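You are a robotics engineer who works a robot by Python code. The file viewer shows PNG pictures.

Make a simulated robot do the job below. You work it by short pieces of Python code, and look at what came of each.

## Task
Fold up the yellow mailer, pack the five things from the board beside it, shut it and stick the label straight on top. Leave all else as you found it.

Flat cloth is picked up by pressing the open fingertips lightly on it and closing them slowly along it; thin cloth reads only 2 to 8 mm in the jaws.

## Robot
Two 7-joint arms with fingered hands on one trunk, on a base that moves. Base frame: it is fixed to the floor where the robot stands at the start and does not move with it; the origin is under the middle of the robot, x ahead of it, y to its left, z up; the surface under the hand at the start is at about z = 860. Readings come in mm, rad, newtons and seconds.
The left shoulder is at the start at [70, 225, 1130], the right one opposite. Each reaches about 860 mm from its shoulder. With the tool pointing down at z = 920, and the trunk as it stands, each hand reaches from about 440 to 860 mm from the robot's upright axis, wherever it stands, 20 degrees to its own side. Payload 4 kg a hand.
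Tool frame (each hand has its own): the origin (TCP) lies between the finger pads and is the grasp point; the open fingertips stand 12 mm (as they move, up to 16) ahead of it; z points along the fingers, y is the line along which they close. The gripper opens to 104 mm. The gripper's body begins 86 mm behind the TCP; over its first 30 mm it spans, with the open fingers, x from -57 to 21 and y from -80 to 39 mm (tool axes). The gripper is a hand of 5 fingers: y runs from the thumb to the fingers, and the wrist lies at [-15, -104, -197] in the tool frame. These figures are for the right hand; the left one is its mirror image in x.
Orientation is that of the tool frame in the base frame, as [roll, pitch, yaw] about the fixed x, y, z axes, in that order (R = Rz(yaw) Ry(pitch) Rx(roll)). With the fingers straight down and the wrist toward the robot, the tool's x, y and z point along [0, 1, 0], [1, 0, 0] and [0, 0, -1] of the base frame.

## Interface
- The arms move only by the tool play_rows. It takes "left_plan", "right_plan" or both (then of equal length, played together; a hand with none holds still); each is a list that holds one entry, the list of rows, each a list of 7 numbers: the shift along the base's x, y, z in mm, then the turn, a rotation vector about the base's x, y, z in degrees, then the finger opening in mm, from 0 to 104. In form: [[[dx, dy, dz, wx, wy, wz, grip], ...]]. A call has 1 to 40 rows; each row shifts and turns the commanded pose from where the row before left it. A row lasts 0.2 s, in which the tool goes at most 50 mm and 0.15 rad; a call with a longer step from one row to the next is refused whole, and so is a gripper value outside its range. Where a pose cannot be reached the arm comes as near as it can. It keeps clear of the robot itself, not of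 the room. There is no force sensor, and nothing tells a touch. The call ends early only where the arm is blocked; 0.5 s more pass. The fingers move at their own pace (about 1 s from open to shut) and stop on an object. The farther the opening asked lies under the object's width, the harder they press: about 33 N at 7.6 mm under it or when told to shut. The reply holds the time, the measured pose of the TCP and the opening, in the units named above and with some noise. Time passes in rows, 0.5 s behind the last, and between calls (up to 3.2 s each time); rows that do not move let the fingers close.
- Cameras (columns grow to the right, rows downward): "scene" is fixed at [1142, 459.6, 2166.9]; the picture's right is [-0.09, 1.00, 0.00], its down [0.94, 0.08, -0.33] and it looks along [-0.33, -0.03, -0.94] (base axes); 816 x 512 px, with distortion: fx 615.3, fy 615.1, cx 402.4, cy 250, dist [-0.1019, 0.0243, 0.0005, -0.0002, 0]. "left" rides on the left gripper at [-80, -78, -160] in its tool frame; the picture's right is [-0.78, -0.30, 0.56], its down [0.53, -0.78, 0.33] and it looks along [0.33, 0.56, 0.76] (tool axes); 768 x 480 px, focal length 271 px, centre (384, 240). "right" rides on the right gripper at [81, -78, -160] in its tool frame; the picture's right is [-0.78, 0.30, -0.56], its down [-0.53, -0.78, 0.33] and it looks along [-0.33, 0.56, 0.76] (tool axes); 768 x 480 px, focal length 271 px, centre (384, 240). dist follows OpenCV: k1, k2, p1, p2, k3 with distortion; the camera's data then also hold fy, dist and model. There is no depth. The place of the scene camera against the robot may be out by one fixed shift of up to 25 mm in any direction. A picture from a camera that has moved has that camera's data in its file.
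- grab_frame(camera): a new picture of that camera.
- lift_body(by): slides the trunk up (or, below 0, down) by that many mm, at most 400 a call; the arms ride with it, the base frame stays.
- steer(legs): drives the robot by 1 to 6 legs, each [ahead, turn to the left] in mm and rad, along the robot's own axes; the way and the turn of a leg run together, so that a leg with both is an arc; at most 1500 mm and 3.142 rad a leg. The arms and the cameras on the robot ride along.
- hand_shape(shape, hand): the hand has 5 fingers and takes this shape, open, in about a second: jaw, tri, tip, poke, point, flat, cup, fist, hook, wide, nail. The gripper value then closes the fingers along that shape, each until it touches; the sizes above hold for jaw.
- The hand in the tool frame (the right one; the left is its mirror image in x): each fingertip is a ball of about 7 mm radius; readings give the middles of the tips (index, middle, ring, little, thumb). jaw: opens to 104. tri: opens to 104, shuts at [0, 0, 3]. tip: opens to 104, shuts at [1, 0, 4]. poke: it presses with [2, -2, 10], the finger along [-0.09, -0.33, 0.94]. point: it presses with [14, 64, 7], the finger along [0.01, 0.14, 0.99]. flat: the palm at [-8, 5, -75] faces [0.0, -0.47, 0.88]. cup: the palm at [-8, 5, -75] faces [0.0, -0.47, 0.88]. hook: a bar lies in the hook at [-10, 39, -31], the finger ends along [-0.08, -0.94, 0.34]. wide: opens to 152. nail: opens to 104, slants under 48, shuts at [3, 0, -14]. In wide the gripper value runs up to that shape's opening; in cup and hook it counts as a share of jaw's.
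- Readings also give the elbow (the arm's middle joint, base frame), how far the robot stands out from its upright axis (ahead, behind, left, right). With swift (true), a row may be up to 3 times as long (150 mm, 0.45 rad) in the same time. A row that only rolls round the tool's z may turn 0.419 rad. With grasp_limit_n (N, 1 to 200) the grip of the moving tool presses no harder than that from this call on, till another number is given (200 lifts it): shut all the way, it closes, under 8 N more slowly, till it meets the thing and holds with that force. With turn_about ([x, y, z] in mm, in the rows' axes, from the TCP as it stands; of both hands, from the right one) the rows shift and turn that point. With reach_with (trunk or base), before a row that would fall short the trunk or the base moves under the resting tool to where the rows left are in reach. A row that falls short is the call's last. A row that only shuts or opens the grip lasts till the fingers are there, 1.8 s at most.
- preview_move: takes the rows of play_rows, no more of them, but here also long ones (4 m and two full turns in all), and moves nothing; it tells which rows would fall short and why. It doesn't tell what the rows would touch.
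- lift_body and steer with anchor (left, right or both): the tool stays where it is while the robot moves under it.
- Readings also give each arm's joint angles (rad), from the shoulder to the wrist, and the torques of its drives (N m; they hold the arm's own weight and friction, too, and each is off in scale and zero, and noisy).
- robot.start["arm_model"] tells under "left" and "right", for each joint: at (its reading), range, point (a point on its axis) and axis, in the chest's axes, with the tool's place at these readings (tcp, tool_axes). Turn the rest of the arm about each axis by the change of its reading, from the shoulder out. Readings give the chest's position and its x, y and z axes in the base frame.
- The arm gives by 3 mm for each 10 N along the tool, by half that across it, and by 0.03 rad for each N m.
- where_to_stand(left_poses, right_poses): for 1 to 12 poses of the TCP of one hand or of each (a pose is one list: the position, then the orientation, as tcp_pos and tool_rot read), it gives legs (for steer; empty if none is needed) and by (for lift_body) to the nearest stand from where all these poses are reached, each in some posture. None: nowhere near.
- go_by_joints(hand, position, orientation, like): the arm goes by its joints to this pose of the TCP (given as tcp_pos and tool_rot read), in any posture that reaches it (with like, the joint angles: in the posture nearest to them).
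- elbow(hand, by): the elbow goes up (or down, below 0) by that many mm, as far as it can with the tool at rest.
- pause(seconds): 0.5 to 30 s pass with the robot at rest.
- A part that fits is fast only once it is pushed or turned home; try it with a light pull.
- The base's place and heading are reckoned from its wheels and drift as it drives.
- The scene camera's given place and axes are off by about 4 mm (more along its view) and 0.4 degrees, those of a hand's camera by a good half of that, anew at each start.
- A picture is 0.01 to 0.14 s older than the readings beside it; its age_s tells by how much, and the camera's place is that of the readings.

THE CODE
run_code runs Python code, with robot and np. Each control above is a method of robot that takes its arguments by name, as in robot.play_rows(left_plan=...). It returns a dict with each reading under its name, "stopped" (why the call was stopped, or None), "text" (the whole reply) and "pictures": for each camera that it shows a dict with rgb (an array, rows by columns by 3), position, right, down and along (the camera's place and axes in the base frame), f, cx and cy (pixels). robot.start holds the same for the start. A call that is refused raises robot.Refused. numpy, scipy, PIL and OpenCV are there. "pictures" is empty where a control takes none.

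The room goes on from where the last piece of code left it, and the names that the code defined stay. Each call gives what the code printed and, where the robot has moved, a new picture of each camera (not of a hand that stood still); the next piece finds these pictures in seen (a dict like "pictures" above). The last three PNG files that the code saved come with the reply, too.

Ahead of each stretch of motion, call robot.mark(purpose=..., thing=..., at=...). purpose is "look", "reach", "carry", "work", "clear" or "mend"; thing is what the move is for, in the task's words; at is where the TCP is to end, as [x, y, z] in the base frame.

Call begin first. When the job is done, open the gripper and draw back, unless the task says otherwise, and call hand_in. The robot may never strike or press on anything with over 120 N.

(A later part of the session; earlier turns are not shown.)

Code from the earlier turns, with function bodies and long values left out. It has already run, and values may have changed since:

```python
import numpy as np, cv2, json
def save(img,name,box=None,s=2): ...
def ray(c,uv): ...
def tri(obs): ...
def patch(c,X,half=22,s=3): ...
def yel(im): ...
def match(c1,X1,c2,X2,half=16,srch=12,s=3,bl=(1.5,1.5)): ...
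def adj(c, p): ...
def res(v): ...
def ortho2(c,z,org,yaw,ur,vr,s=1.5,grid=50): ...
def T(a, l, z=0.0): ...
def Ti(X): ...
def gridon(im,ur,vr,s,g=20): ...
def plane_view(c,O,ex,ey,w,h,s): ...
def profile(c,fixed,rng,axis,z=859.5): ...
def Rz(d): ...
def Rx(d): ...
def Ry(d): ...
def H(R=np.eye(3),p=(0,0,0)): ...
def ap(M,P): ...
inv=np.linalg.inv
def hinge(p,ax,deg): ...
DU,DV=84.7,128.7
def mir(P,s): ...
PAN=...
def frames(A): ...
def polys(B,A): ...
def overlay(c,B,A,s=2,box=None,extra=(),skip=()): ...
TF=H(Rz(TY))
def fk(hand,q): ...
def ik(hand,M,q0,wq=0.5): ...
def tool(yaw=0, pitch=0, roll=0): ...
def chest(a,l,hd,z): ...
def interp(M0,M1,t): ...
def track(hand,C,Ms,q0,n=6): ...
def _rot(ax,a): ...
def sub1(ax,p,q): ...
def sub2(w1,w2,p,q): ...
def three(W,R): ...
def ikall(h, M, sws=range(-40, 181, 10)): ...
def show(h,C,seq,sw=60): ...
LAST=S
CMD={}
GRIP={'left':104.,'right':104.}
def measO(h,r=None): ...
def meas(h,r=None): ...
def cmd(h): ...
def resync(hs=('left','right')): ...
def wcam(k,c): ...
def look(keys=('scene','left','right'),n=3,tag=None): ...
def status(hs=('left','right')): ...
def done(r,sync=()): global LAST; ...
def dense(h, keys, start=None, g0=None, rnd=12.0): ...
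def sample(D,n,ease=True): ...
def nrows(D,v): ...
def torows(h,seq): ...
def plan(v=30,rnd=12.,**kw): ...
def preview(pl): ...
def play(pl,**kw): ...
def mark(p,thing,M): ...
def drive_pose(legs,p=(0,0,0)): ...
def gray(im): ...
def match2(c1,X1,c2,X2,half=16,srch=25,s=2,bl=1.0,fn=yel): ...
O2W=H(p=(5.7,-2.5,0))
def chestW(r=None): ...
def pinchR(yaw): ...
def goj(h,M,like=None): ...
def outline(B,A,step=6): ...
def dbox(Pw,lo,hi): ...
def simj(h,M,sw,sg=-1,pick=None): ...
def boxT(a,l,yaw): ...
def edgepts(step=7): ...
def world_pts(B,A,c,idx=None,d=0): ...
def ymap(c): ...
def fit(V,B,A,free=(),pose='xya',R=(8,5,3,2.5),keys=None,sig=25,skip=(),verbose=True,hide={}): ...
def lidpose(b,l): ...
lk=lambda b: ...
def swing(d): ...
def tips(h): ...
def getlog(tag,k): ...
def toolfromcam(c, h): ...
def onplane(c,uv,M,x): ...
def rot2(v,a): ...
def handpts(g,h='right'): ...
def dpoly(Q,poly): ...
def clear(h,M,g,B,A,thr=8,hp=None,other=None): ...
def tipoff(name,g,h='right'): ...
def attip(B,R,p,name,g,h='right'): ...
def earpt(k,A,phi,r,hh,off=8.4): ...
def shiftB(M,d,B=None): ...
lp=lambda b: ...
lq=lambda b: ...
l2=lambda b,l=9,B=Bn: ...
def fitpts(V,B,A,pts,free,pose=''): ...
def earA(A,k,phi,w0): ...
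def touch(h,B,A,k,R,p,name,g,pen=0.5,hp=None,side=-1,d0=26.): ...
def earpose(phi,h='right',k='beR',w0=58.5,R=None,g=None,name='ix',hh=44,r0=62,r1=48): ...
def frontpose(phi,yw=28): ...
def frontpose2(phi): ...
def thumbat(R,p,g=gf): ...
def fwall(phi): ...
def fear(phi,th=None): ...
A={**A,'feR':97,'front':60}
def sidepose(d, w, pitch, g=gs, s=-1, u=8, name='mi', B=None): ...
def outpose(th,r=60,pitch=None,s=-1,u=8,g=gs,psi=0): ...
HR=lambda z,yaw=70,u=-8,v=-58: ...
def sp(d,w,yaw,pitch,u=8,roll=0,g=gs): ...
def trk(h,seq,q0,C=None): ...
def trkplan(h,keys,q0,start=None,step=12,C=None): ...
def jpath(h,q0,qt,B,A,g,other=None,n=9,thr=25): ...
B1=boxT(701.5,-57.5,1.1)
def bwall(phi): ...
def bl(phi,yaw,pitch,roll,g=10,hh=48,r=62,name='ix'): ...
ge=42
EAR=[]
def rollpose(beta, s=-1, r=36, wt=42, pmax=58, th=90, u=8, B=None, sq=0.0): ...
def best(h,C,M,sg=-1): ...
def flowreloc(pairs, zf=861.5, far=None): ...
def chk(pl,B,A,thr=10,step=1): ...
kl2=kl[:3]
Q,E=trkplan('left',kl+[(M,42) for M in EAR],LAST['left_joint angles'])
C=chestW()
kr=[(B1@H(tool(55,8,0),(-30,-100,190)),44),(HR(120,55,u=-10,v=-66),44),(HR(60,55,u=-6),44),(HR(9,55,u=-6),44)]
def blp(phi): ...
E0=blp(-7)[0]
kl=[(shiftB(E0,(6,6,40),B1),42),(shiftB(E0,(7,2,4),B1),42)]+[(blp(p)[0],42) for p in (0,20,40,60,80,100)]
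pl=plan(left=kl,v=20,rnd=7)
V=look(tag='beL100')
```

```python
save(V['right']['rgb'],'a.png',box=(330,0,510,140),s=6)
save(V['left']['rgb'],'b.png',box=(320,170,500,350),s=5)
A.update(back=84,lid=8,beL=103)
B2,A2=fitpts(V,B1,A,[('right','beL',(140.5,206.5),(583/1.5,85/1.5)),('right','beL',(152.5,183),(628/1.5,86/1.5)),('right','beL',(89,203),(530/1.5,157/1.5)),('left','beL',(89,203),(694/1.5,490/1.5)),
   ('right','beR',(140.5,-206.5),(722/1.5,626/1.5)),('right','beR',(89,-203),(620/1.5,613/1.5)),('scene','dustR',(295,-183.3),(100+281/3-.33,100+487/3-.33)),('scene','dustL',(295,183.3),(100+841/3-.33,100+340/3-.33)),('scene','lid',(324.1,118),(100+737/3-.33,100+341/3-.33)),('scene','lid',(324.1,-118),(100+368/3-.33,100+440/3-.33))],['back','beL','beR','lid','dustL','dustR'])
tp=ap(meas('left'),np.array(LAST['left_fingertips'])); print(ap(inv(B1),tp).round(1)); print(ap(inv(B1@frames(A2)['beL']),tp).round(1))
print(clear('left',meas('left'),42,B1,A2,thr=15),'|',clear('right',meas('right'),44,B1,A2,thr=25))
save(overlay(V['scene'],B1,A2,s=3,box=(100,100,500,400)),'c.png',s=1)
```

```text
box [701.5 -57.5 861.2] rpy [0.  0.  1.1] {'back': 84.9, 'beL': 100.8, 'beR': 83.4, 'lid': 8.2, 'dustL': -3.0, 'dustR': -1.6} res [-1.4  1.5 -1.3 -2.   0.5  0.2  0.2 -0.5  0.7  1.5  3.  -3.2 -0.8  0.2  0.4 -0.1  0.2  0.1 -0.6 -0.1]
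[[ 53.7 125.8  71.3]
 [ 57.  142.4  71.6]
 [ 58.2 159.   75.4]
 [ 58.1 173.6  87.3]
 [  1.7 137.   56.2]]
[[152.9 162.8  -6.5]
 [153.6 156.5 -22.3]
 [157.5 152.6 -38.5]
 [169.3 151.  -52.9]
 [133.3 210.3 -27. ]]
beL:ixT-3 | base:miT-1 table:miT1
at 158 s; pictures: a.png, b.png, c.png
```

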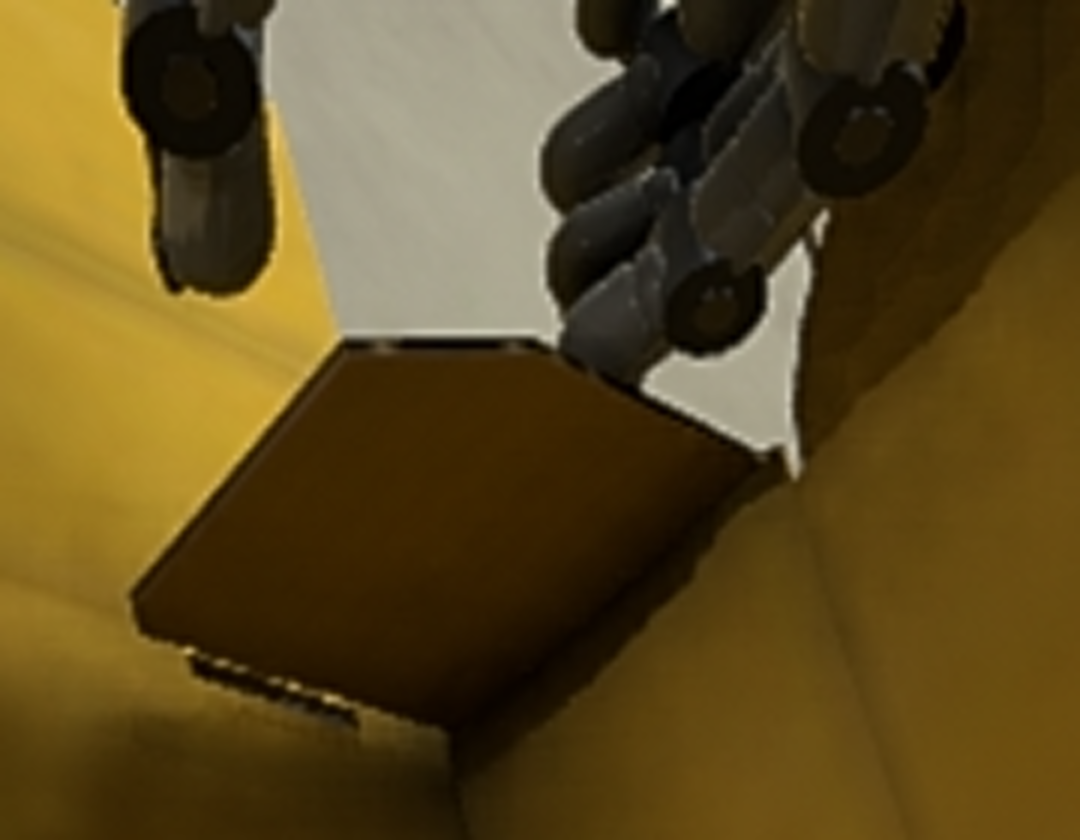

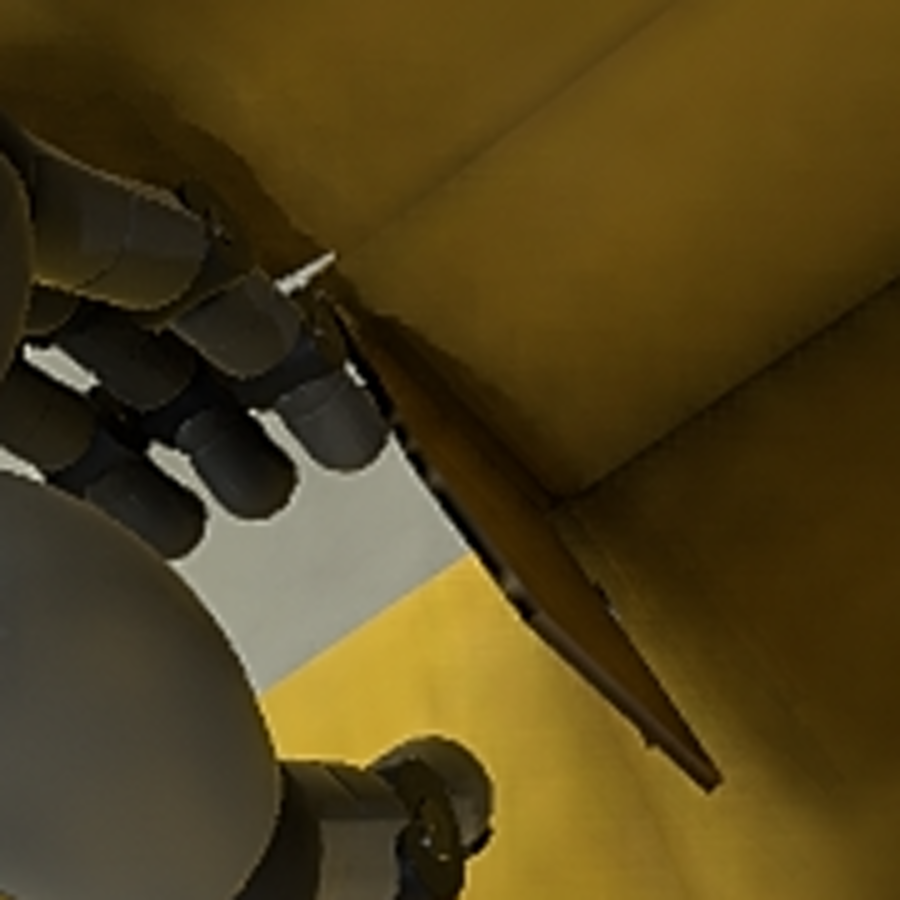

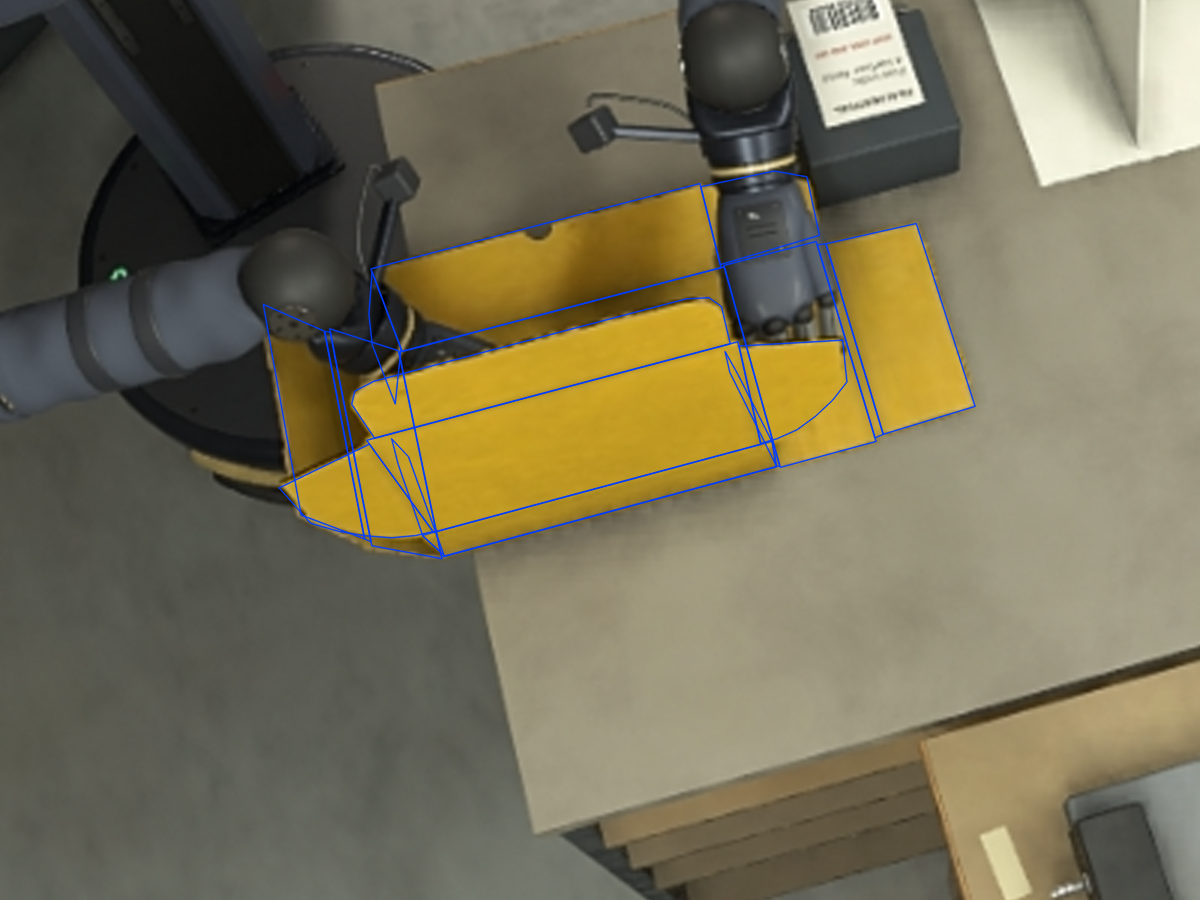

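```python
A.update(back=85,beL=101,lid=8,dustL=-3,dustR=-1,beR=84)
def bl2(phi,wall,hh,r,yaw,pitch):
    Aa={**A,'back':wall,'beL':phi}
    return touch('left',B1,Aa,'beL',tool(yaw,pitch,0),(DU+hh,126.2+r),'ix',ge),Aa
kl=[(shiftB(cmd('left'),(-1,1.5,-9),B1),42)]
for a_ in ((104,86,50,38,-5,17),(122,78,44,42,-6,18),(145,62,42,48,-6,21),(163,51,42,52,-6,25),(175,44,42,53,-6,29)):
    M,Aa=bl2(*a_); M=shiftB(M,(0,0,-3),B1); kl.append((M,42)); print(a_,ap(inv(B1),M[:3,3]).round(),ap(inv(B1)@M,tipoff('ix',42,'left')).round(),clear('left',M,ge,B1,Aa,thr=12,other=('right',meas('right'),44)))
pl=plan(left=kl,v=15,rnd=5); preview(pl)
mark('work','back-left ear of the mailer',kl[-1][0])
r=play(pl); status()
A.update(beL=175,back=44)
V=look(tag='beL175')
save(overlay(V['scene'],B1,A,s=3,box=(100,100,500,400)),'a.png',s=1)
save(overlay(V['right'],B1,A,s=1.5),'b.png',s=1)
save(overlay(V['left'],B1,A,s=1.5),'c.png',s=1)
```

```text
(104, 86, 50, 38, -5, 17) [ 21. 134.  48.] [ 49. 125.  50.] beL:ixM-1
(122, 78, 44, 42, -6, 18) [ 27. 120.  46.] [ 55. 111.  48.] beL:ixT-1
(145, 62, 42, 48, -6, 21) [ 47. 100.  47.] [74. 91. 50.] beL:ixT-2
(163, 51, 42, 52, -6, 25) [66. 88. 38.] [93. 79. 44.] base:thT12 back:miT11 beL:ixT-2
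(175, 44, 42, 53, -6, 29) [79. 83. 28.] [106.  74.  35.] base:thT-0 back:miT0 beL:miT-3 table:thT2
10 rows: every row is in reach
left fingertips at the last pose, as now bent (base frame): [[744.0, 295.0, 904.0], [740.0, 313.0, 905.0], [735.0, 328.0, 908.0], [727.0, 342.0, 920.0], [694.0, 289.0, 878.0]]
t 160.9 stopped None
left T [779.4  28.1 895.6] err [0.1 1.2 6.6] rot err [-0.3 -0.5  0.1] grip 43.2 q [ 0.85  0.62 -0.76  1.45  0.82 -0.64  0.14] elbow [291.  93. 958.]
right T [ 698.6 -112.3  875.6] err [0.8 3.8 5.4] rot err [ 0.3 -0.2  0.2] grip 44.5 q [ 1.23  0.22 -1.28  1.44  0.88 -1.18  0.56] elbow [ 616. -512. 1028.]
at 161 s; pictures: scene, left, a.png, b.png, c.png
```

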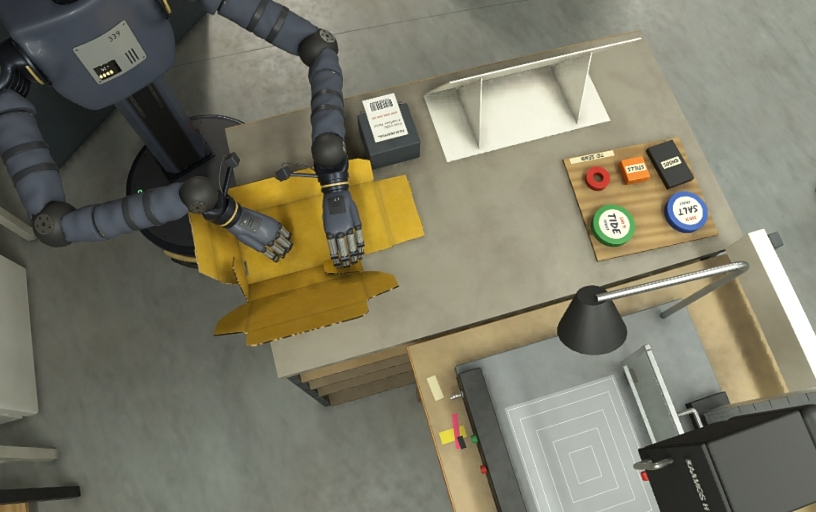

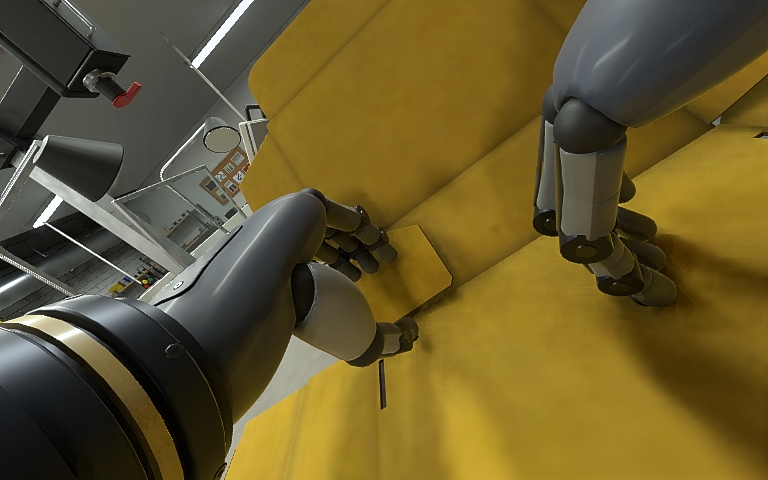

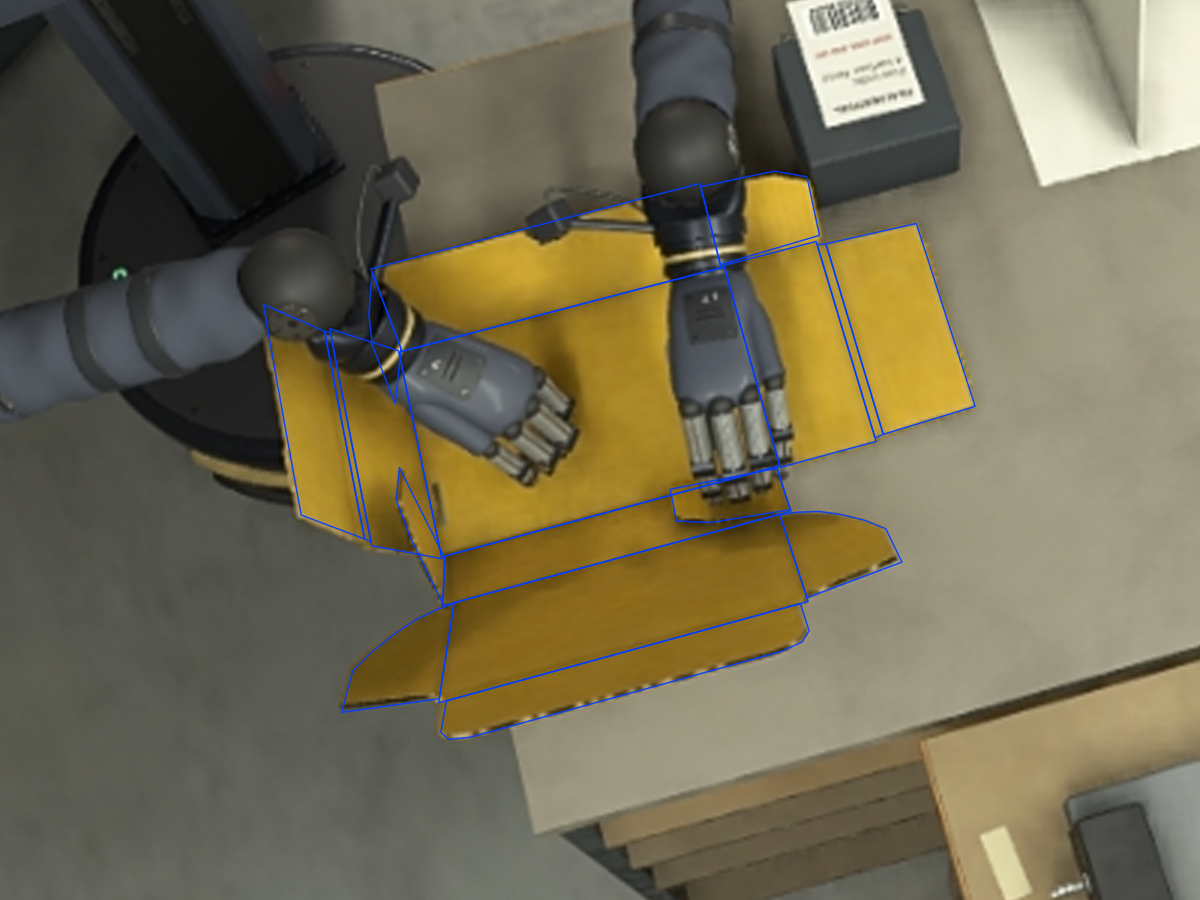

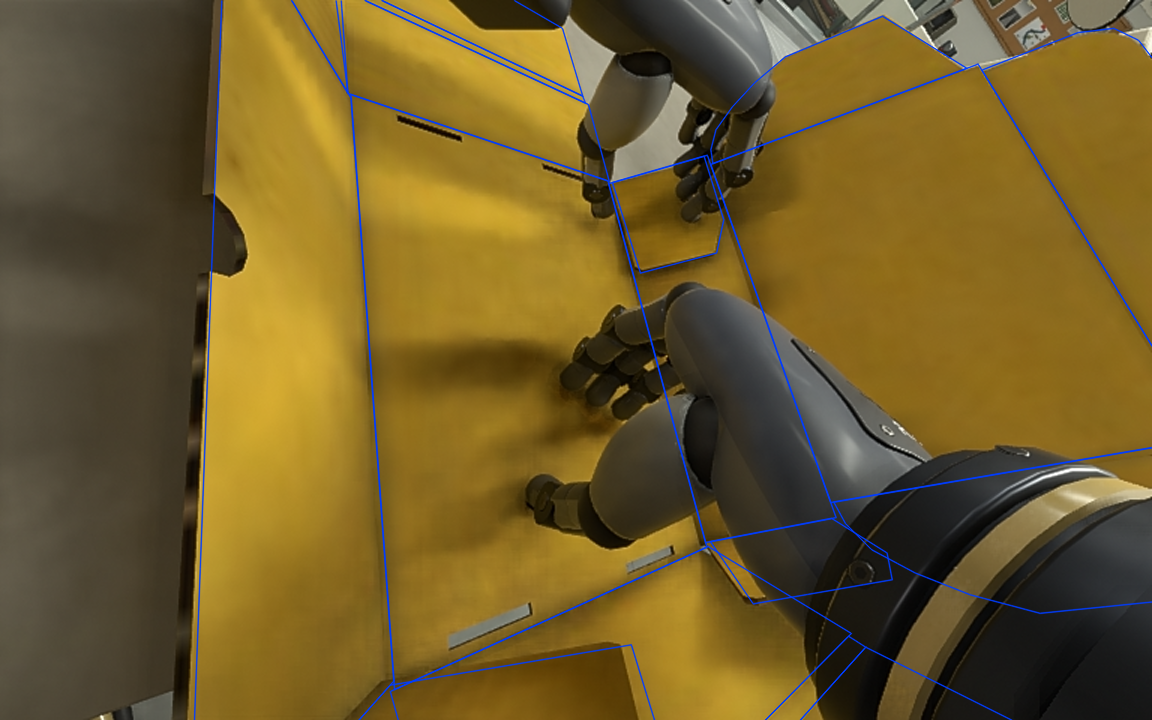

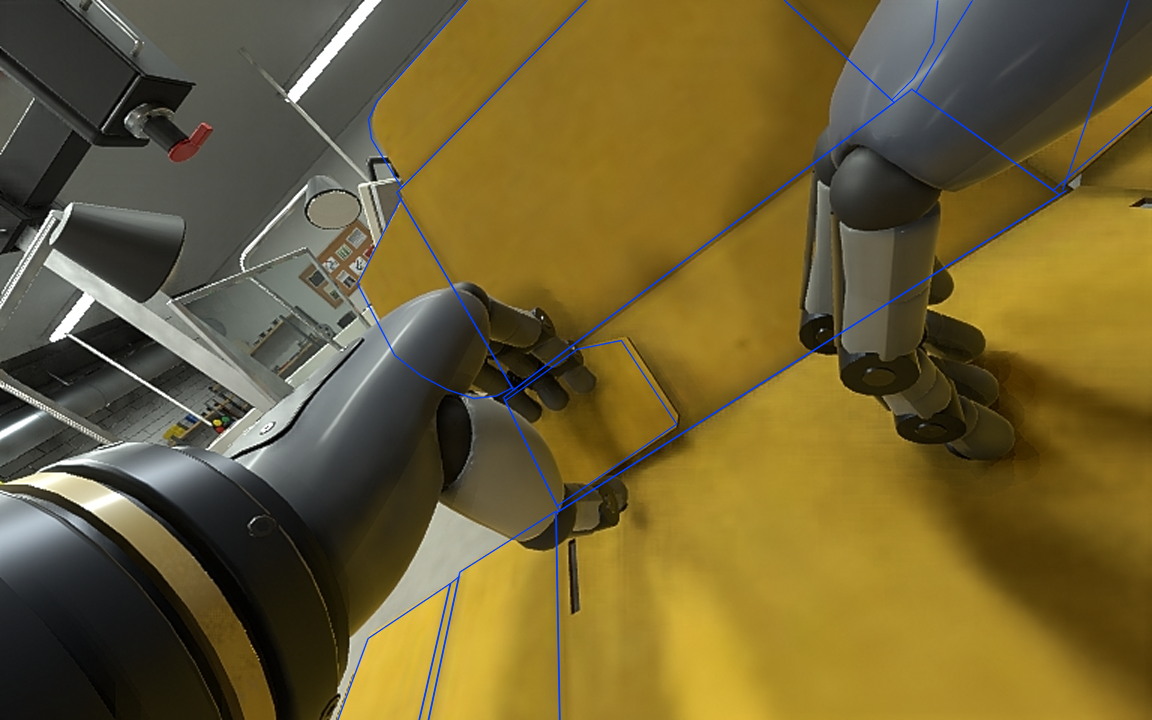

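```python
kl=[]
for a_ in ((160,52,44,53,-6,25),(138,58,46,53,-5,21),(115,60,48,52,-3,17),(95,60,52,52,0,13)):
    M,Aa=bl2(*a_); kl.append((M,44)); print(a_,ap(inv(B1),M[:3,3]).round(),clear('left',M,ge,B1,Aa,thr=12,other=('right',meas('right'),44)))
kl+=[(B1@H(tool(3,8,0),(24,152,88)),60),(B1@H(tool(6,2,0),(2,128,128)),80)]
for M,g in kl[-2:]: print(clear('left',M,g,B1,{**A,'back':60,'beL':85},thr=20,other=('right',meas('right'),44)))
pl=plan(left=kl,v=22,rnd=7); preview(pl)
mark('reach','front and back walls of the mailer, to hold them upright',kl[-1][0])
r=play(pl)
r=done(robot.hand_shape(shape='wide',hand='left')); GRIP['left']=152; status(); print(LAST['left_fingertips'],LAST['left_shape'])
A.update(beL=86,back=57)
V=look(tag='wide')
save(overlay(V['scene'],B1,A,s=3,box=(100,100,500,400)),'a.png',s=1)
save(overlay(V['right'],B1,A,s=1.5),'b.png',s=1)
save(overlay(V['left'],B1,A,s=1.5),'c.png',s=1)
```

```text
(160, 52, 44, 53, -6, 25) [64. 88. 45.] beL:ixT-0
(138, 58, 46, 53, -5, 21) [ 46. 101.  57.] beL:ixT-0
(115, 60, 48, 52, -3, 17) [ 37. 119.  65.] beL:ixT-0
(95, 60, 52, 52, 0, 13) [ 36. 136.  72.] beL:ixM-0
beL:ixT8

10 rows: every row is in reach
left fingertips at the last pose, as now bent (base frame): [[657.0, 316.0, 992.0], [649.0, 332.0, 992.0], [642.0, 347.0, 996.0], [637.0, 361.0, 1008.0], [604.0, 296.0, 991.0]]
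t 164.3 stopped None
left T [702.2  72.8 994.8] err [0.3 2.6 5.6] rot err [-0.1 -0.2  0.2] grip 150.8 q [ 1.2   0.68 -0.78  1.49  0.97 -1.42  0.33] elbow [ 319.  121. 1045.]
right T [ 698.7 -111.9  875.6] err [0.7 4.2 5.4] rot err [ 0.2 -0.   0.2] grip 43.7 q [ 1.23  0.21 -1.28  1.44  0.88 -1.18  0.56] elbow [ 615. -511. 1028.]
[[-5.7, 82.1, -14.4], [10.5, 81.4, -11.7], [28.3, 81.4, -15.6], [45.4, 74.0, -33.2], [-0.1, -83.3, -13.8]] wide
at 164 s; pictures: scene, left, a.png, b.png, c.png
```

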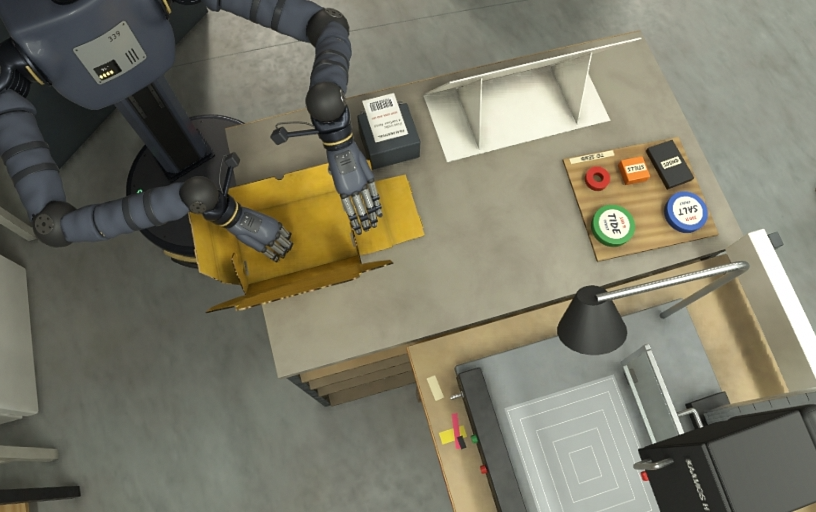

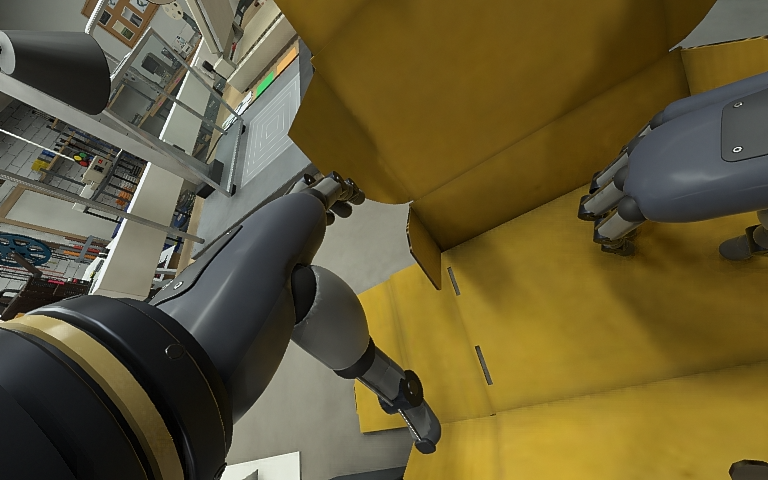

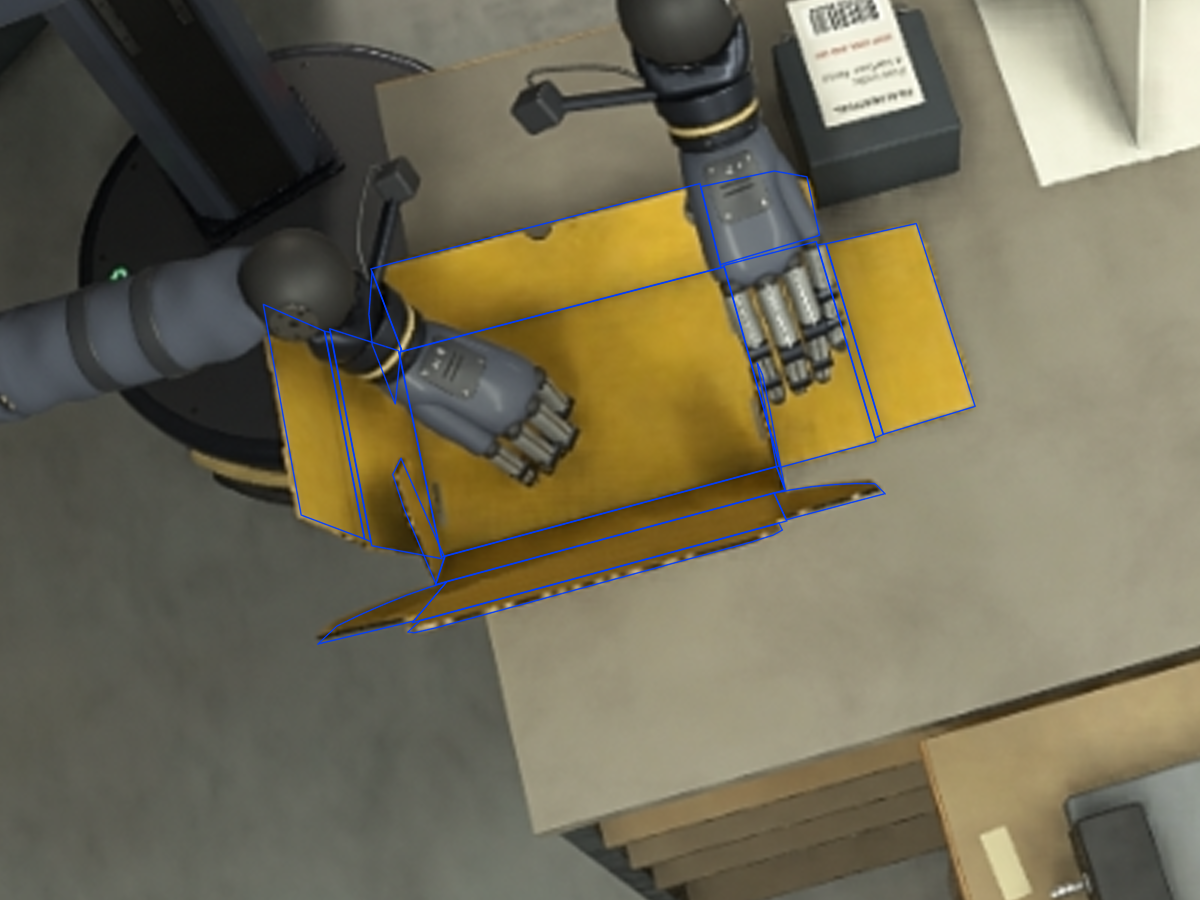

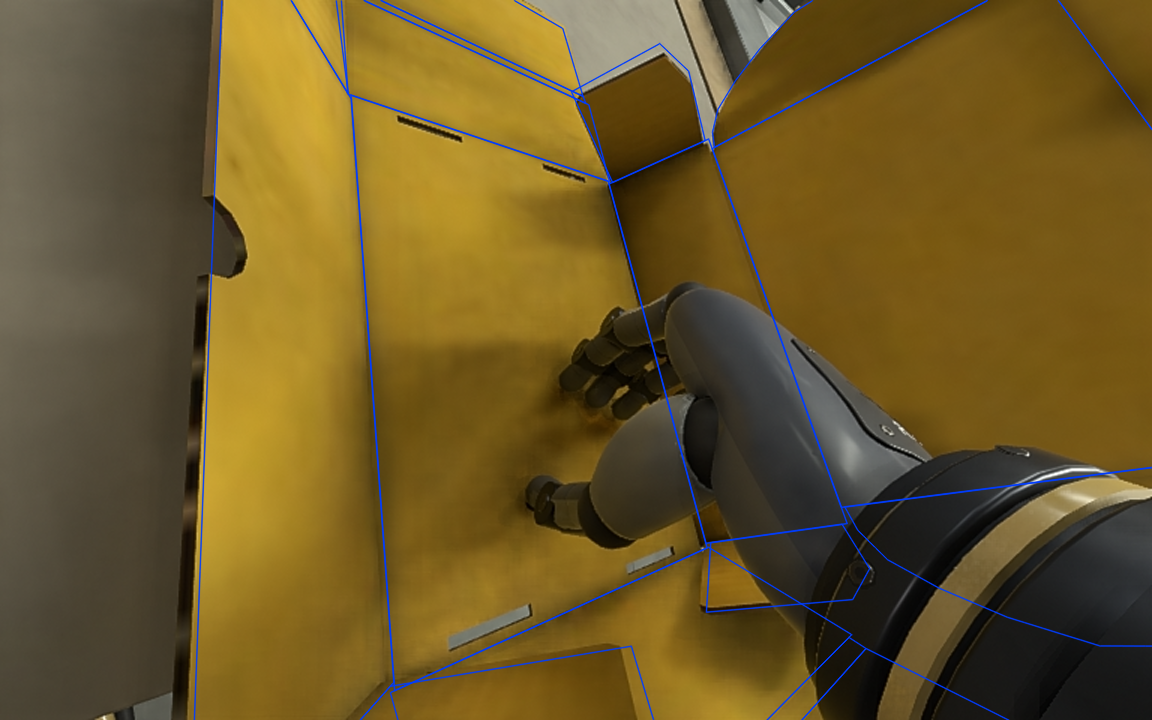

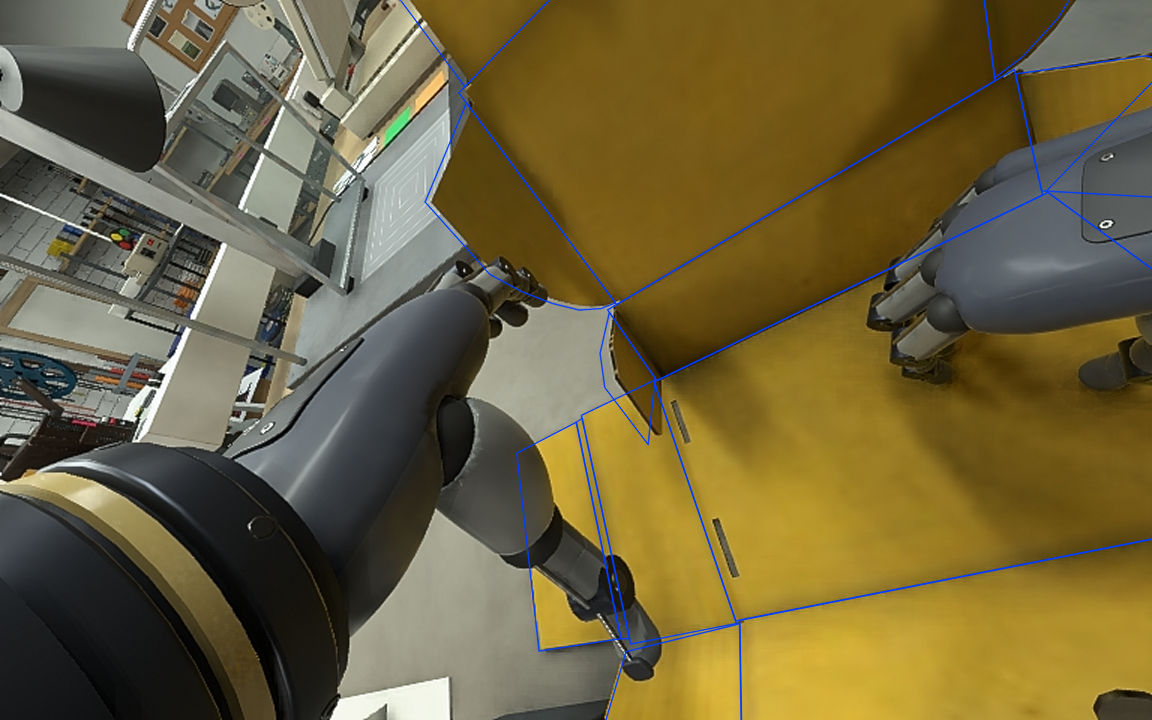

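```python
save(V['left']['rgb'],'a.png',box=(380,180,480,310),s=7)
save(V['right']['rgb'],'b.png',box=(370,20,490,130),s=7)
CMD['left']=H(p=inv(O2W)[:3,:3]@TF[:3,:3]@[0.3,2.0,4.7])@CMD['left']
status()
```

```text
t 164.3 stopped None
left T [702.2  72.8 994.8] err [0.7 0.6 0.9] rot err [-0.1 -0.2  0.2] grip 150.8 q [ 1.2   0.68 -0.78  1.49  0.97 -1.42  0.33] elbow [ 319.  121. 1045.]
right T [ 698.7 -111.9  875.6] err [0.7 4.2 5.4] rot err [ 0.2 -0.   0.2] grip 43.7 q [ 1.23  0.21 -1.28  1.44  0.88 -1.18  0.56] elbow [ 615. -511. 1028.]
at 164 s; pictures: a.png, b.png
```

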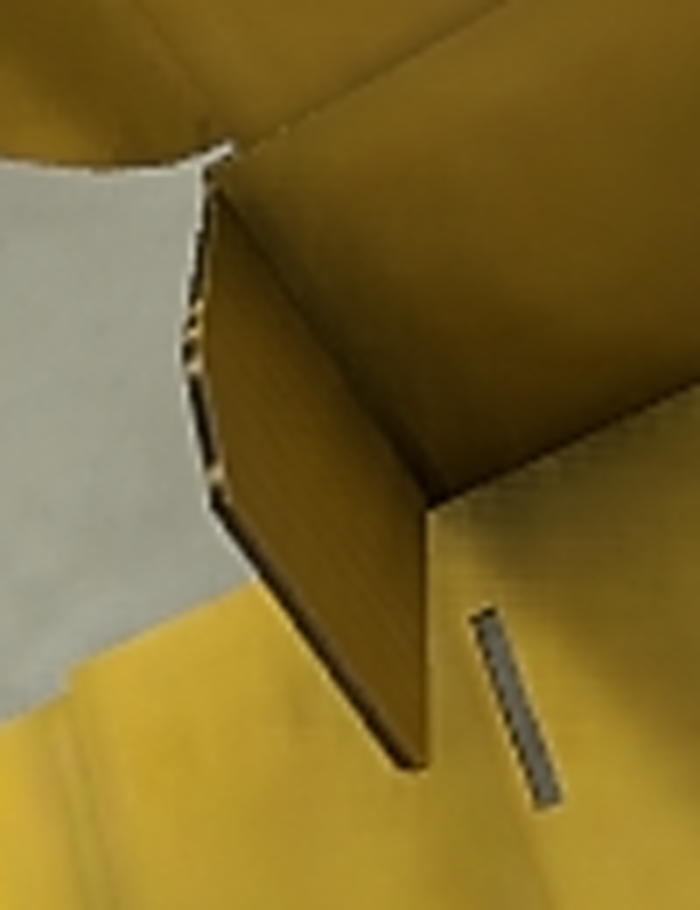

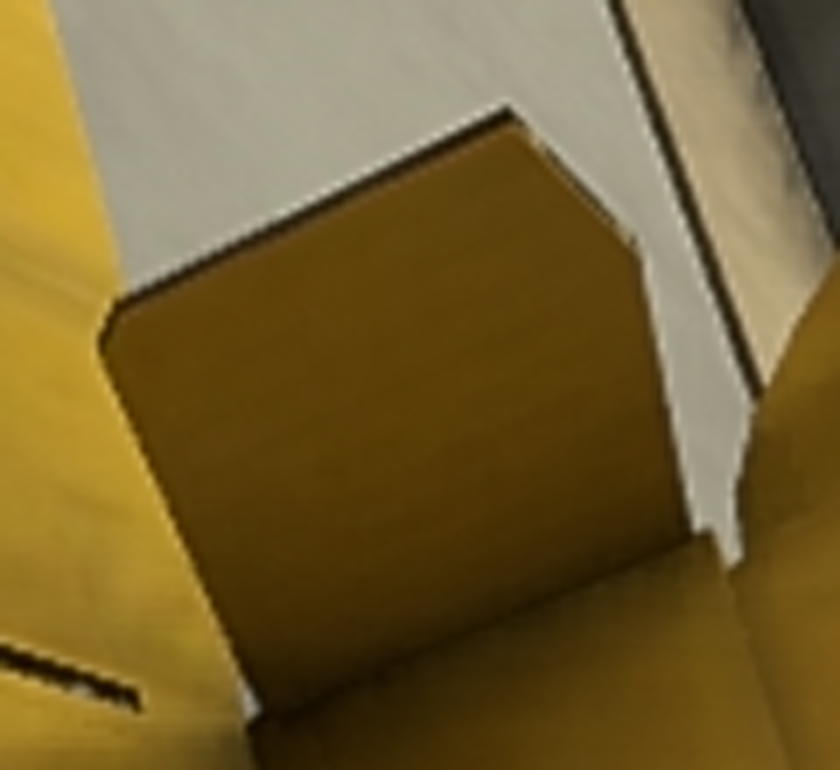

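```python
P_={'vertex':((407.1,231.3),(461,55.3)),'tiptop':((410.6,251),(442.6,36.1)),'roottop':((410,206.7),(468.6,96)),'tipbot':((438.4,289.3),(385.6,65.3)),'rootbot':((441,252.7),(406,122.1))}
for k,(pl_,pr_) in P_.items():
    o=tri([(V['left'],pl_),(V['right'],pr_)]); X=o[0] if isinstance(o,tuple) else o
    print(k,ap(inv(B1),X).round(1),o[1] if isinstance(o,tuple) else '', ap(inv(B1@frames({**A,'back':57,'beL':92})['beL']),X).round(1))
```

```text
vertex [ 74.3 121.7  87.1] [array([ 0., -0.]), array([-0., -0.])] [152.1 182.5   2.6]
tiptop [ 49.  122.7  91.2] [array([-0.2,  1.4]), array([1.4, 0.9])] [141.7 205.9   0.7]
roottop [121.1 121.4  59.6] [array([-0.1,  0.7]), array([0.7, 0.4])] [154.5 128.3   4.7]
tipbot [ 20.9 122.1  51.5] [array([-0.1,  1. ]), array([1. , 0.7])] [ 93.1 207.8   1.3]
rootbot [ 80.1 120.5   5.1] [array([-0.1,  0.4]), array([0.4, 0.2])] [ 86.5 133.    5.4]
at 164 s; pictures: none, as the robot has not moved
```

```python
WT={'mi':((11,59,4),(10.5,81.4,-11.7)),'th':((0,-60,2),(0,-83.3,-13.8))}
def tipW(n,g):
    a,b=map(np.array,WT[n]); t=(g-104)/47.; return a+(b-a)*t+np.array([0,0,3.0*4*t*(1-t)])
def wthumb(p,pitch,yaw=3,g=152): return B1@H(tool(yaw,pitch,0),p)@H(p=-tipW('th',g))
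def thw(th,r=60): 
    a=np.radians(th); return np.array([-DU-r*np.cos(a)-8.85*np.sin(a),r*np.sin(a)-8.85*np.cos(a)])
vt=122-10.5*np.cos(np.radians(3))-160*np.sin(np.radians(3))
kl=[(wthumb((-132,vt+4,105),8),152),(wthumb((-146,vt,72),15),152),(wthumb((-139,vt,48),21),152)]
for th,p in ((60,21),(72,19),(82,17),(90,15)):
    x=thw(th,61); kl.append((wthumb((x[0],vt,x[1]),p),152))
for M,g in kl: print(ap(inv(B1)@M,tipW('th',152)).round(1),ap(inv(B1)@M,tipW('mi',152)).round(1),clear('left',M,104,B1,A,thr=12,other=('right',meas('right'),44)))
pl=plan(left=kl,v=20,rnd=5); preview(pl)
Q,E=trkplan('left',kl,LAST['left_joint angles']); C=chestW()
print(np.array([np.r_[Ti(ap(C,fk('left',q)[1][3])),Ti(ap(C,fk('left',q)[1][5]))] for q in Q[::5]]).round(), E.max(),Q[-1].round(2))
```

```text
[-132.   107.1  105. ] [ 31.6 126.2 126. ] 
[-146.   103.1   72. ] [ 13.8 122.  112.8] front:thT-1
[-139.   103.1   48. ] [ 15.7 121.7 105.4] front:thT-7
[-122.9  103.1   48.4] [ 31.8 121.7 105.8] front:thT7
[-112.   103.1   55.3] [ 44.6 121.8 107.2] beL:miT9
[-102.   103.1   59.2] [ 56.3 121.9 105.6] beL:riT2
[-93.5 103.1  61. ] [ 66.3 122.  101.8] beL:riT-1
11 rows: every row is in reach
left fingertips at the last pose, as now bent (base frame): [[698.0, 310.0, 966.0], [691.0, 326.0, 964.0], [683.0, 341.0, 968.0], [665.0, 352.0, 982.0], [550.0, 250.0, 922.0]]
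[[ 302.  127. 1041.  575.   70. 1179.]
 [ 227.  147. 1012.  502.   56. 1124.]
 [ 218.  140.  990.  502.   53. 1080.]] 0.0003341779945580251 [ 0.9   0.8  -0.75  1.75  0.81 -1.08  0.43]
at 164 s; pictures: scene
```

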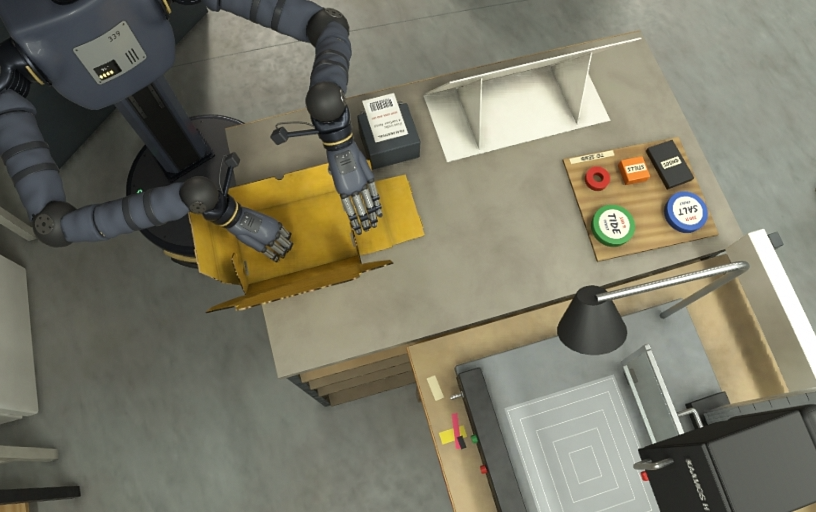

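```python
Mi=inv(meas('left')); c=V['left']; o=ap(Mi,c['position'])
for nm,p in (('mcp',(535,545)),('ip',(600,597)),('tip',(640,658))):
    d=Mi[:3,:3]@ray(c,np.array(p)/1.5); print(nm,(o+d*(0-o[0])/d[0]).round(1))
im=V['left']['rgb'].copy()
save(overlay(V['left'],B1,A,s=5,box=(280,250,470,470),extra=list(tips('left')),skip=list(PAN)),'a.png',s=1)
```

```text
mcp [  0.  -48.3 -52.7]
ip [  0.  -65.9 -24.5]
tip [  0.  -86.1 -10.9]
at 164 s; pictures: a.png
```

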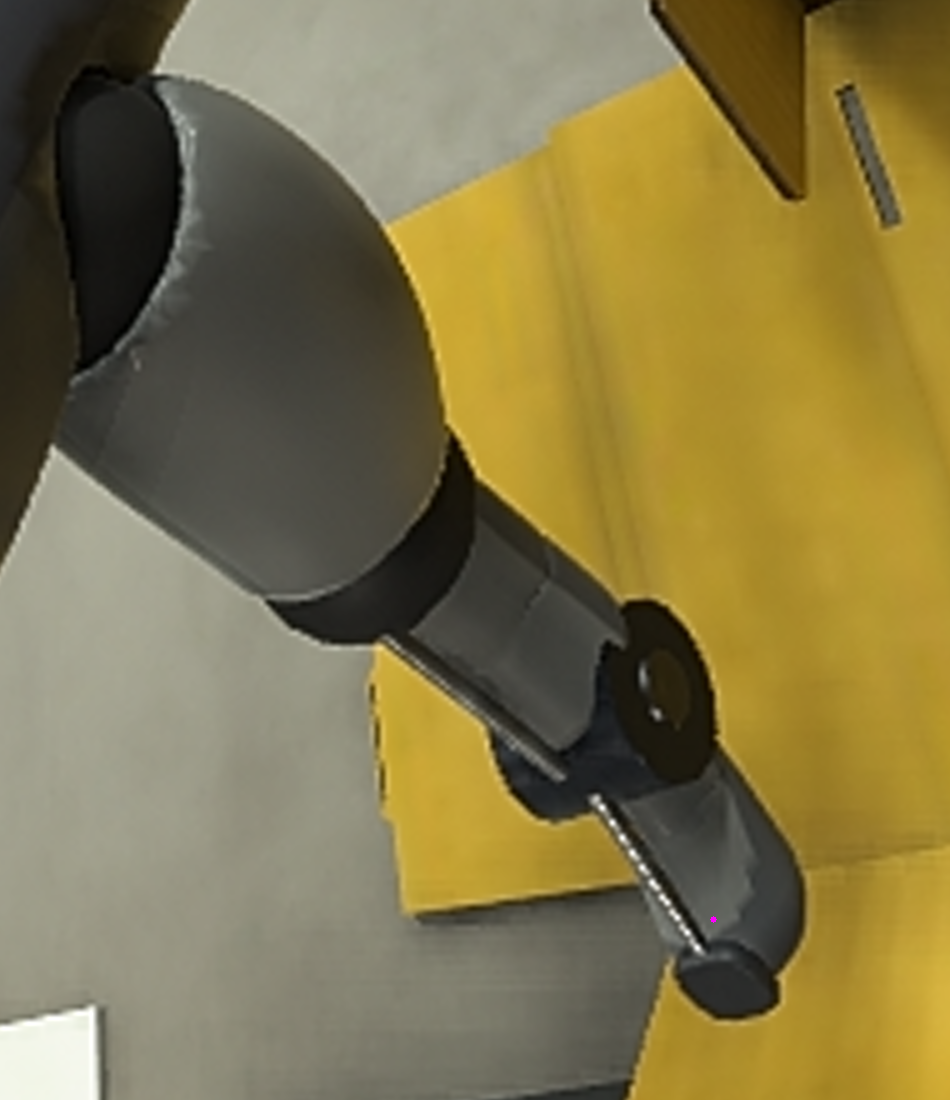

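```python
def thc(g,x=6.):
    a=np.radians(np.interp(g,[104,152],[12,57])); return tipW('th',g)+np.array([0,np.sin(a),-np.cos(a)])*x+np.array([0,np.cos(a),np.sin(a)])*7.5
def corner(th): 
    a=np.radians(th); return np.array([-DU-74.5*np.cos(a)-1.35*np.sin(a),74.5*np.sin(a)-1.35*np.cos(a)])
def wc(uw,pitch,g=152,x=6.,yaw=3,v=None): return B1@H(tool(yaw,pitch,0),(uw[0],vt if v is None else v,uw[1]))@H(p=-thc(g,x))
c0=corner(55)
kl=[(wc((-118,108),16,v=vt+6),152),(wc(c0+[-14,16],30),152),(wc(c0+[-9,-2],36,x=8),152)]
for th,p in ((57,36),(68,30),(79,21),(90,11)): kl.append((wc(corner(th),p,x=8),152))
for M,g in kl: print(ap(inv(B1)@M,tipW('th',152)).round(1),ap(inv(B1)@M,tipW('mi',152)).round(1),[s for s in clear('left',M,104,B1,A,thr=25,other=('right',meas('right'),44)).split() if 'OTHER' in s or 'disp' in s])
pl=plan(left=kl,v=19,rnd=4); preview(pl)
Q,E=trkplan('left',kl,LAST['left_joint angles']); C=chestW()
print(np.array([np.r_[Ti(ap(C,fk('left',q)[1][3])),Ti(ap(C,fk('left',q)[1][5]))] for q in Q[::4]]).round(), E.max(),Q[-1].round(2))
mark('work','front wall of the mailer',kl[-1][0])
r=play(pl); status()
A.update(front=90,beL=90)
V=look(tag='thumbfront'); print(ap(inv(B1),tips('left')).round(1))
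save(overlay(V['scene'],B1,A,s=3,box=(100,100,500,400)),'a.png',s=1)
save(overlay(V['right'],B1,A,s=1.5),'b.png',s=1)
save(overlay(V['left'],B1,A,s=1.5),'c.png',s=1)
```

```text
[-127.6  108.6  108.4] [ 31.5 127.5 152. ] []
[-151.9  102.6   74.3] [ -8.2 120.7 155.3] []
[-147.4  102.6   53.5] [-12.9 120.2 149.2] []
[-136.3  102.6   57. ] [ -1.7 120.2 152.6] []
[-124.2  102.6   64.8] [ 19.6 120.6 145.9] []
[-111.   102.6   70.8] [ 43.7 121.2 128.2] []
[-97.  102.6  74.3] [ 65.3 121.6 103.9] []
16 rows: every row is in reach
left fingertips at the last pose, as now bent (base frame): [[697.0, 310.0, 968.0], [690.0, 325.0, 966.0], [683.0, 340.0, 970.0], [666.0, 351.0, 985.0], [547.0, 248.0, 936.0]]
[[ 299.  129. 1039.  570.   70. 1178.]
 [ 229.  148. 1015.  499.   59. 1138.]
 [ 166.  152. 1001.  446.   51. 1090.]
 [ 159.  144.  983.  445.   49. 1060.]
 [ 215.  141.  991.  495.   51. 1091.]
 [ 266.  130. 1002.  547.   54. 1111.]] 0.0004377402274147008 [ 0.95  0.78 -0.75  1.72  0.86 -1.18  0.4 ]
t 167.9 stopped None
left T [687.   47.7 938.9] err [ 0.3 -1.6  1.5] rot err [-0.3 -0.4 -0.1] grip 151.6 q [ 0.97  0.8  -0.78  1.73  0.87 -1.16  0.42] elbow [ 263.  132. 1007.]
right T [ 698.5 -112.1  875.5] err [0.6 4.  5.3] rot err [ 0.2 -0.   0.2] grip 44.3 q [ 1.23  0.21 -1.28  1.44  0.88 -1.18  0.56] elbow [ 615. -510. 1030.]
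[[ 65.5 103.8 107.9]
 [ 65.7 120.2 106.9]
 [ 63.8 137.1 110.5]
 [ 52.5 154.1 127.5]
 [-97.6 101.8  76.3]]
at 168 s; pictures: scene, left, a.png, b.png, c.png
```

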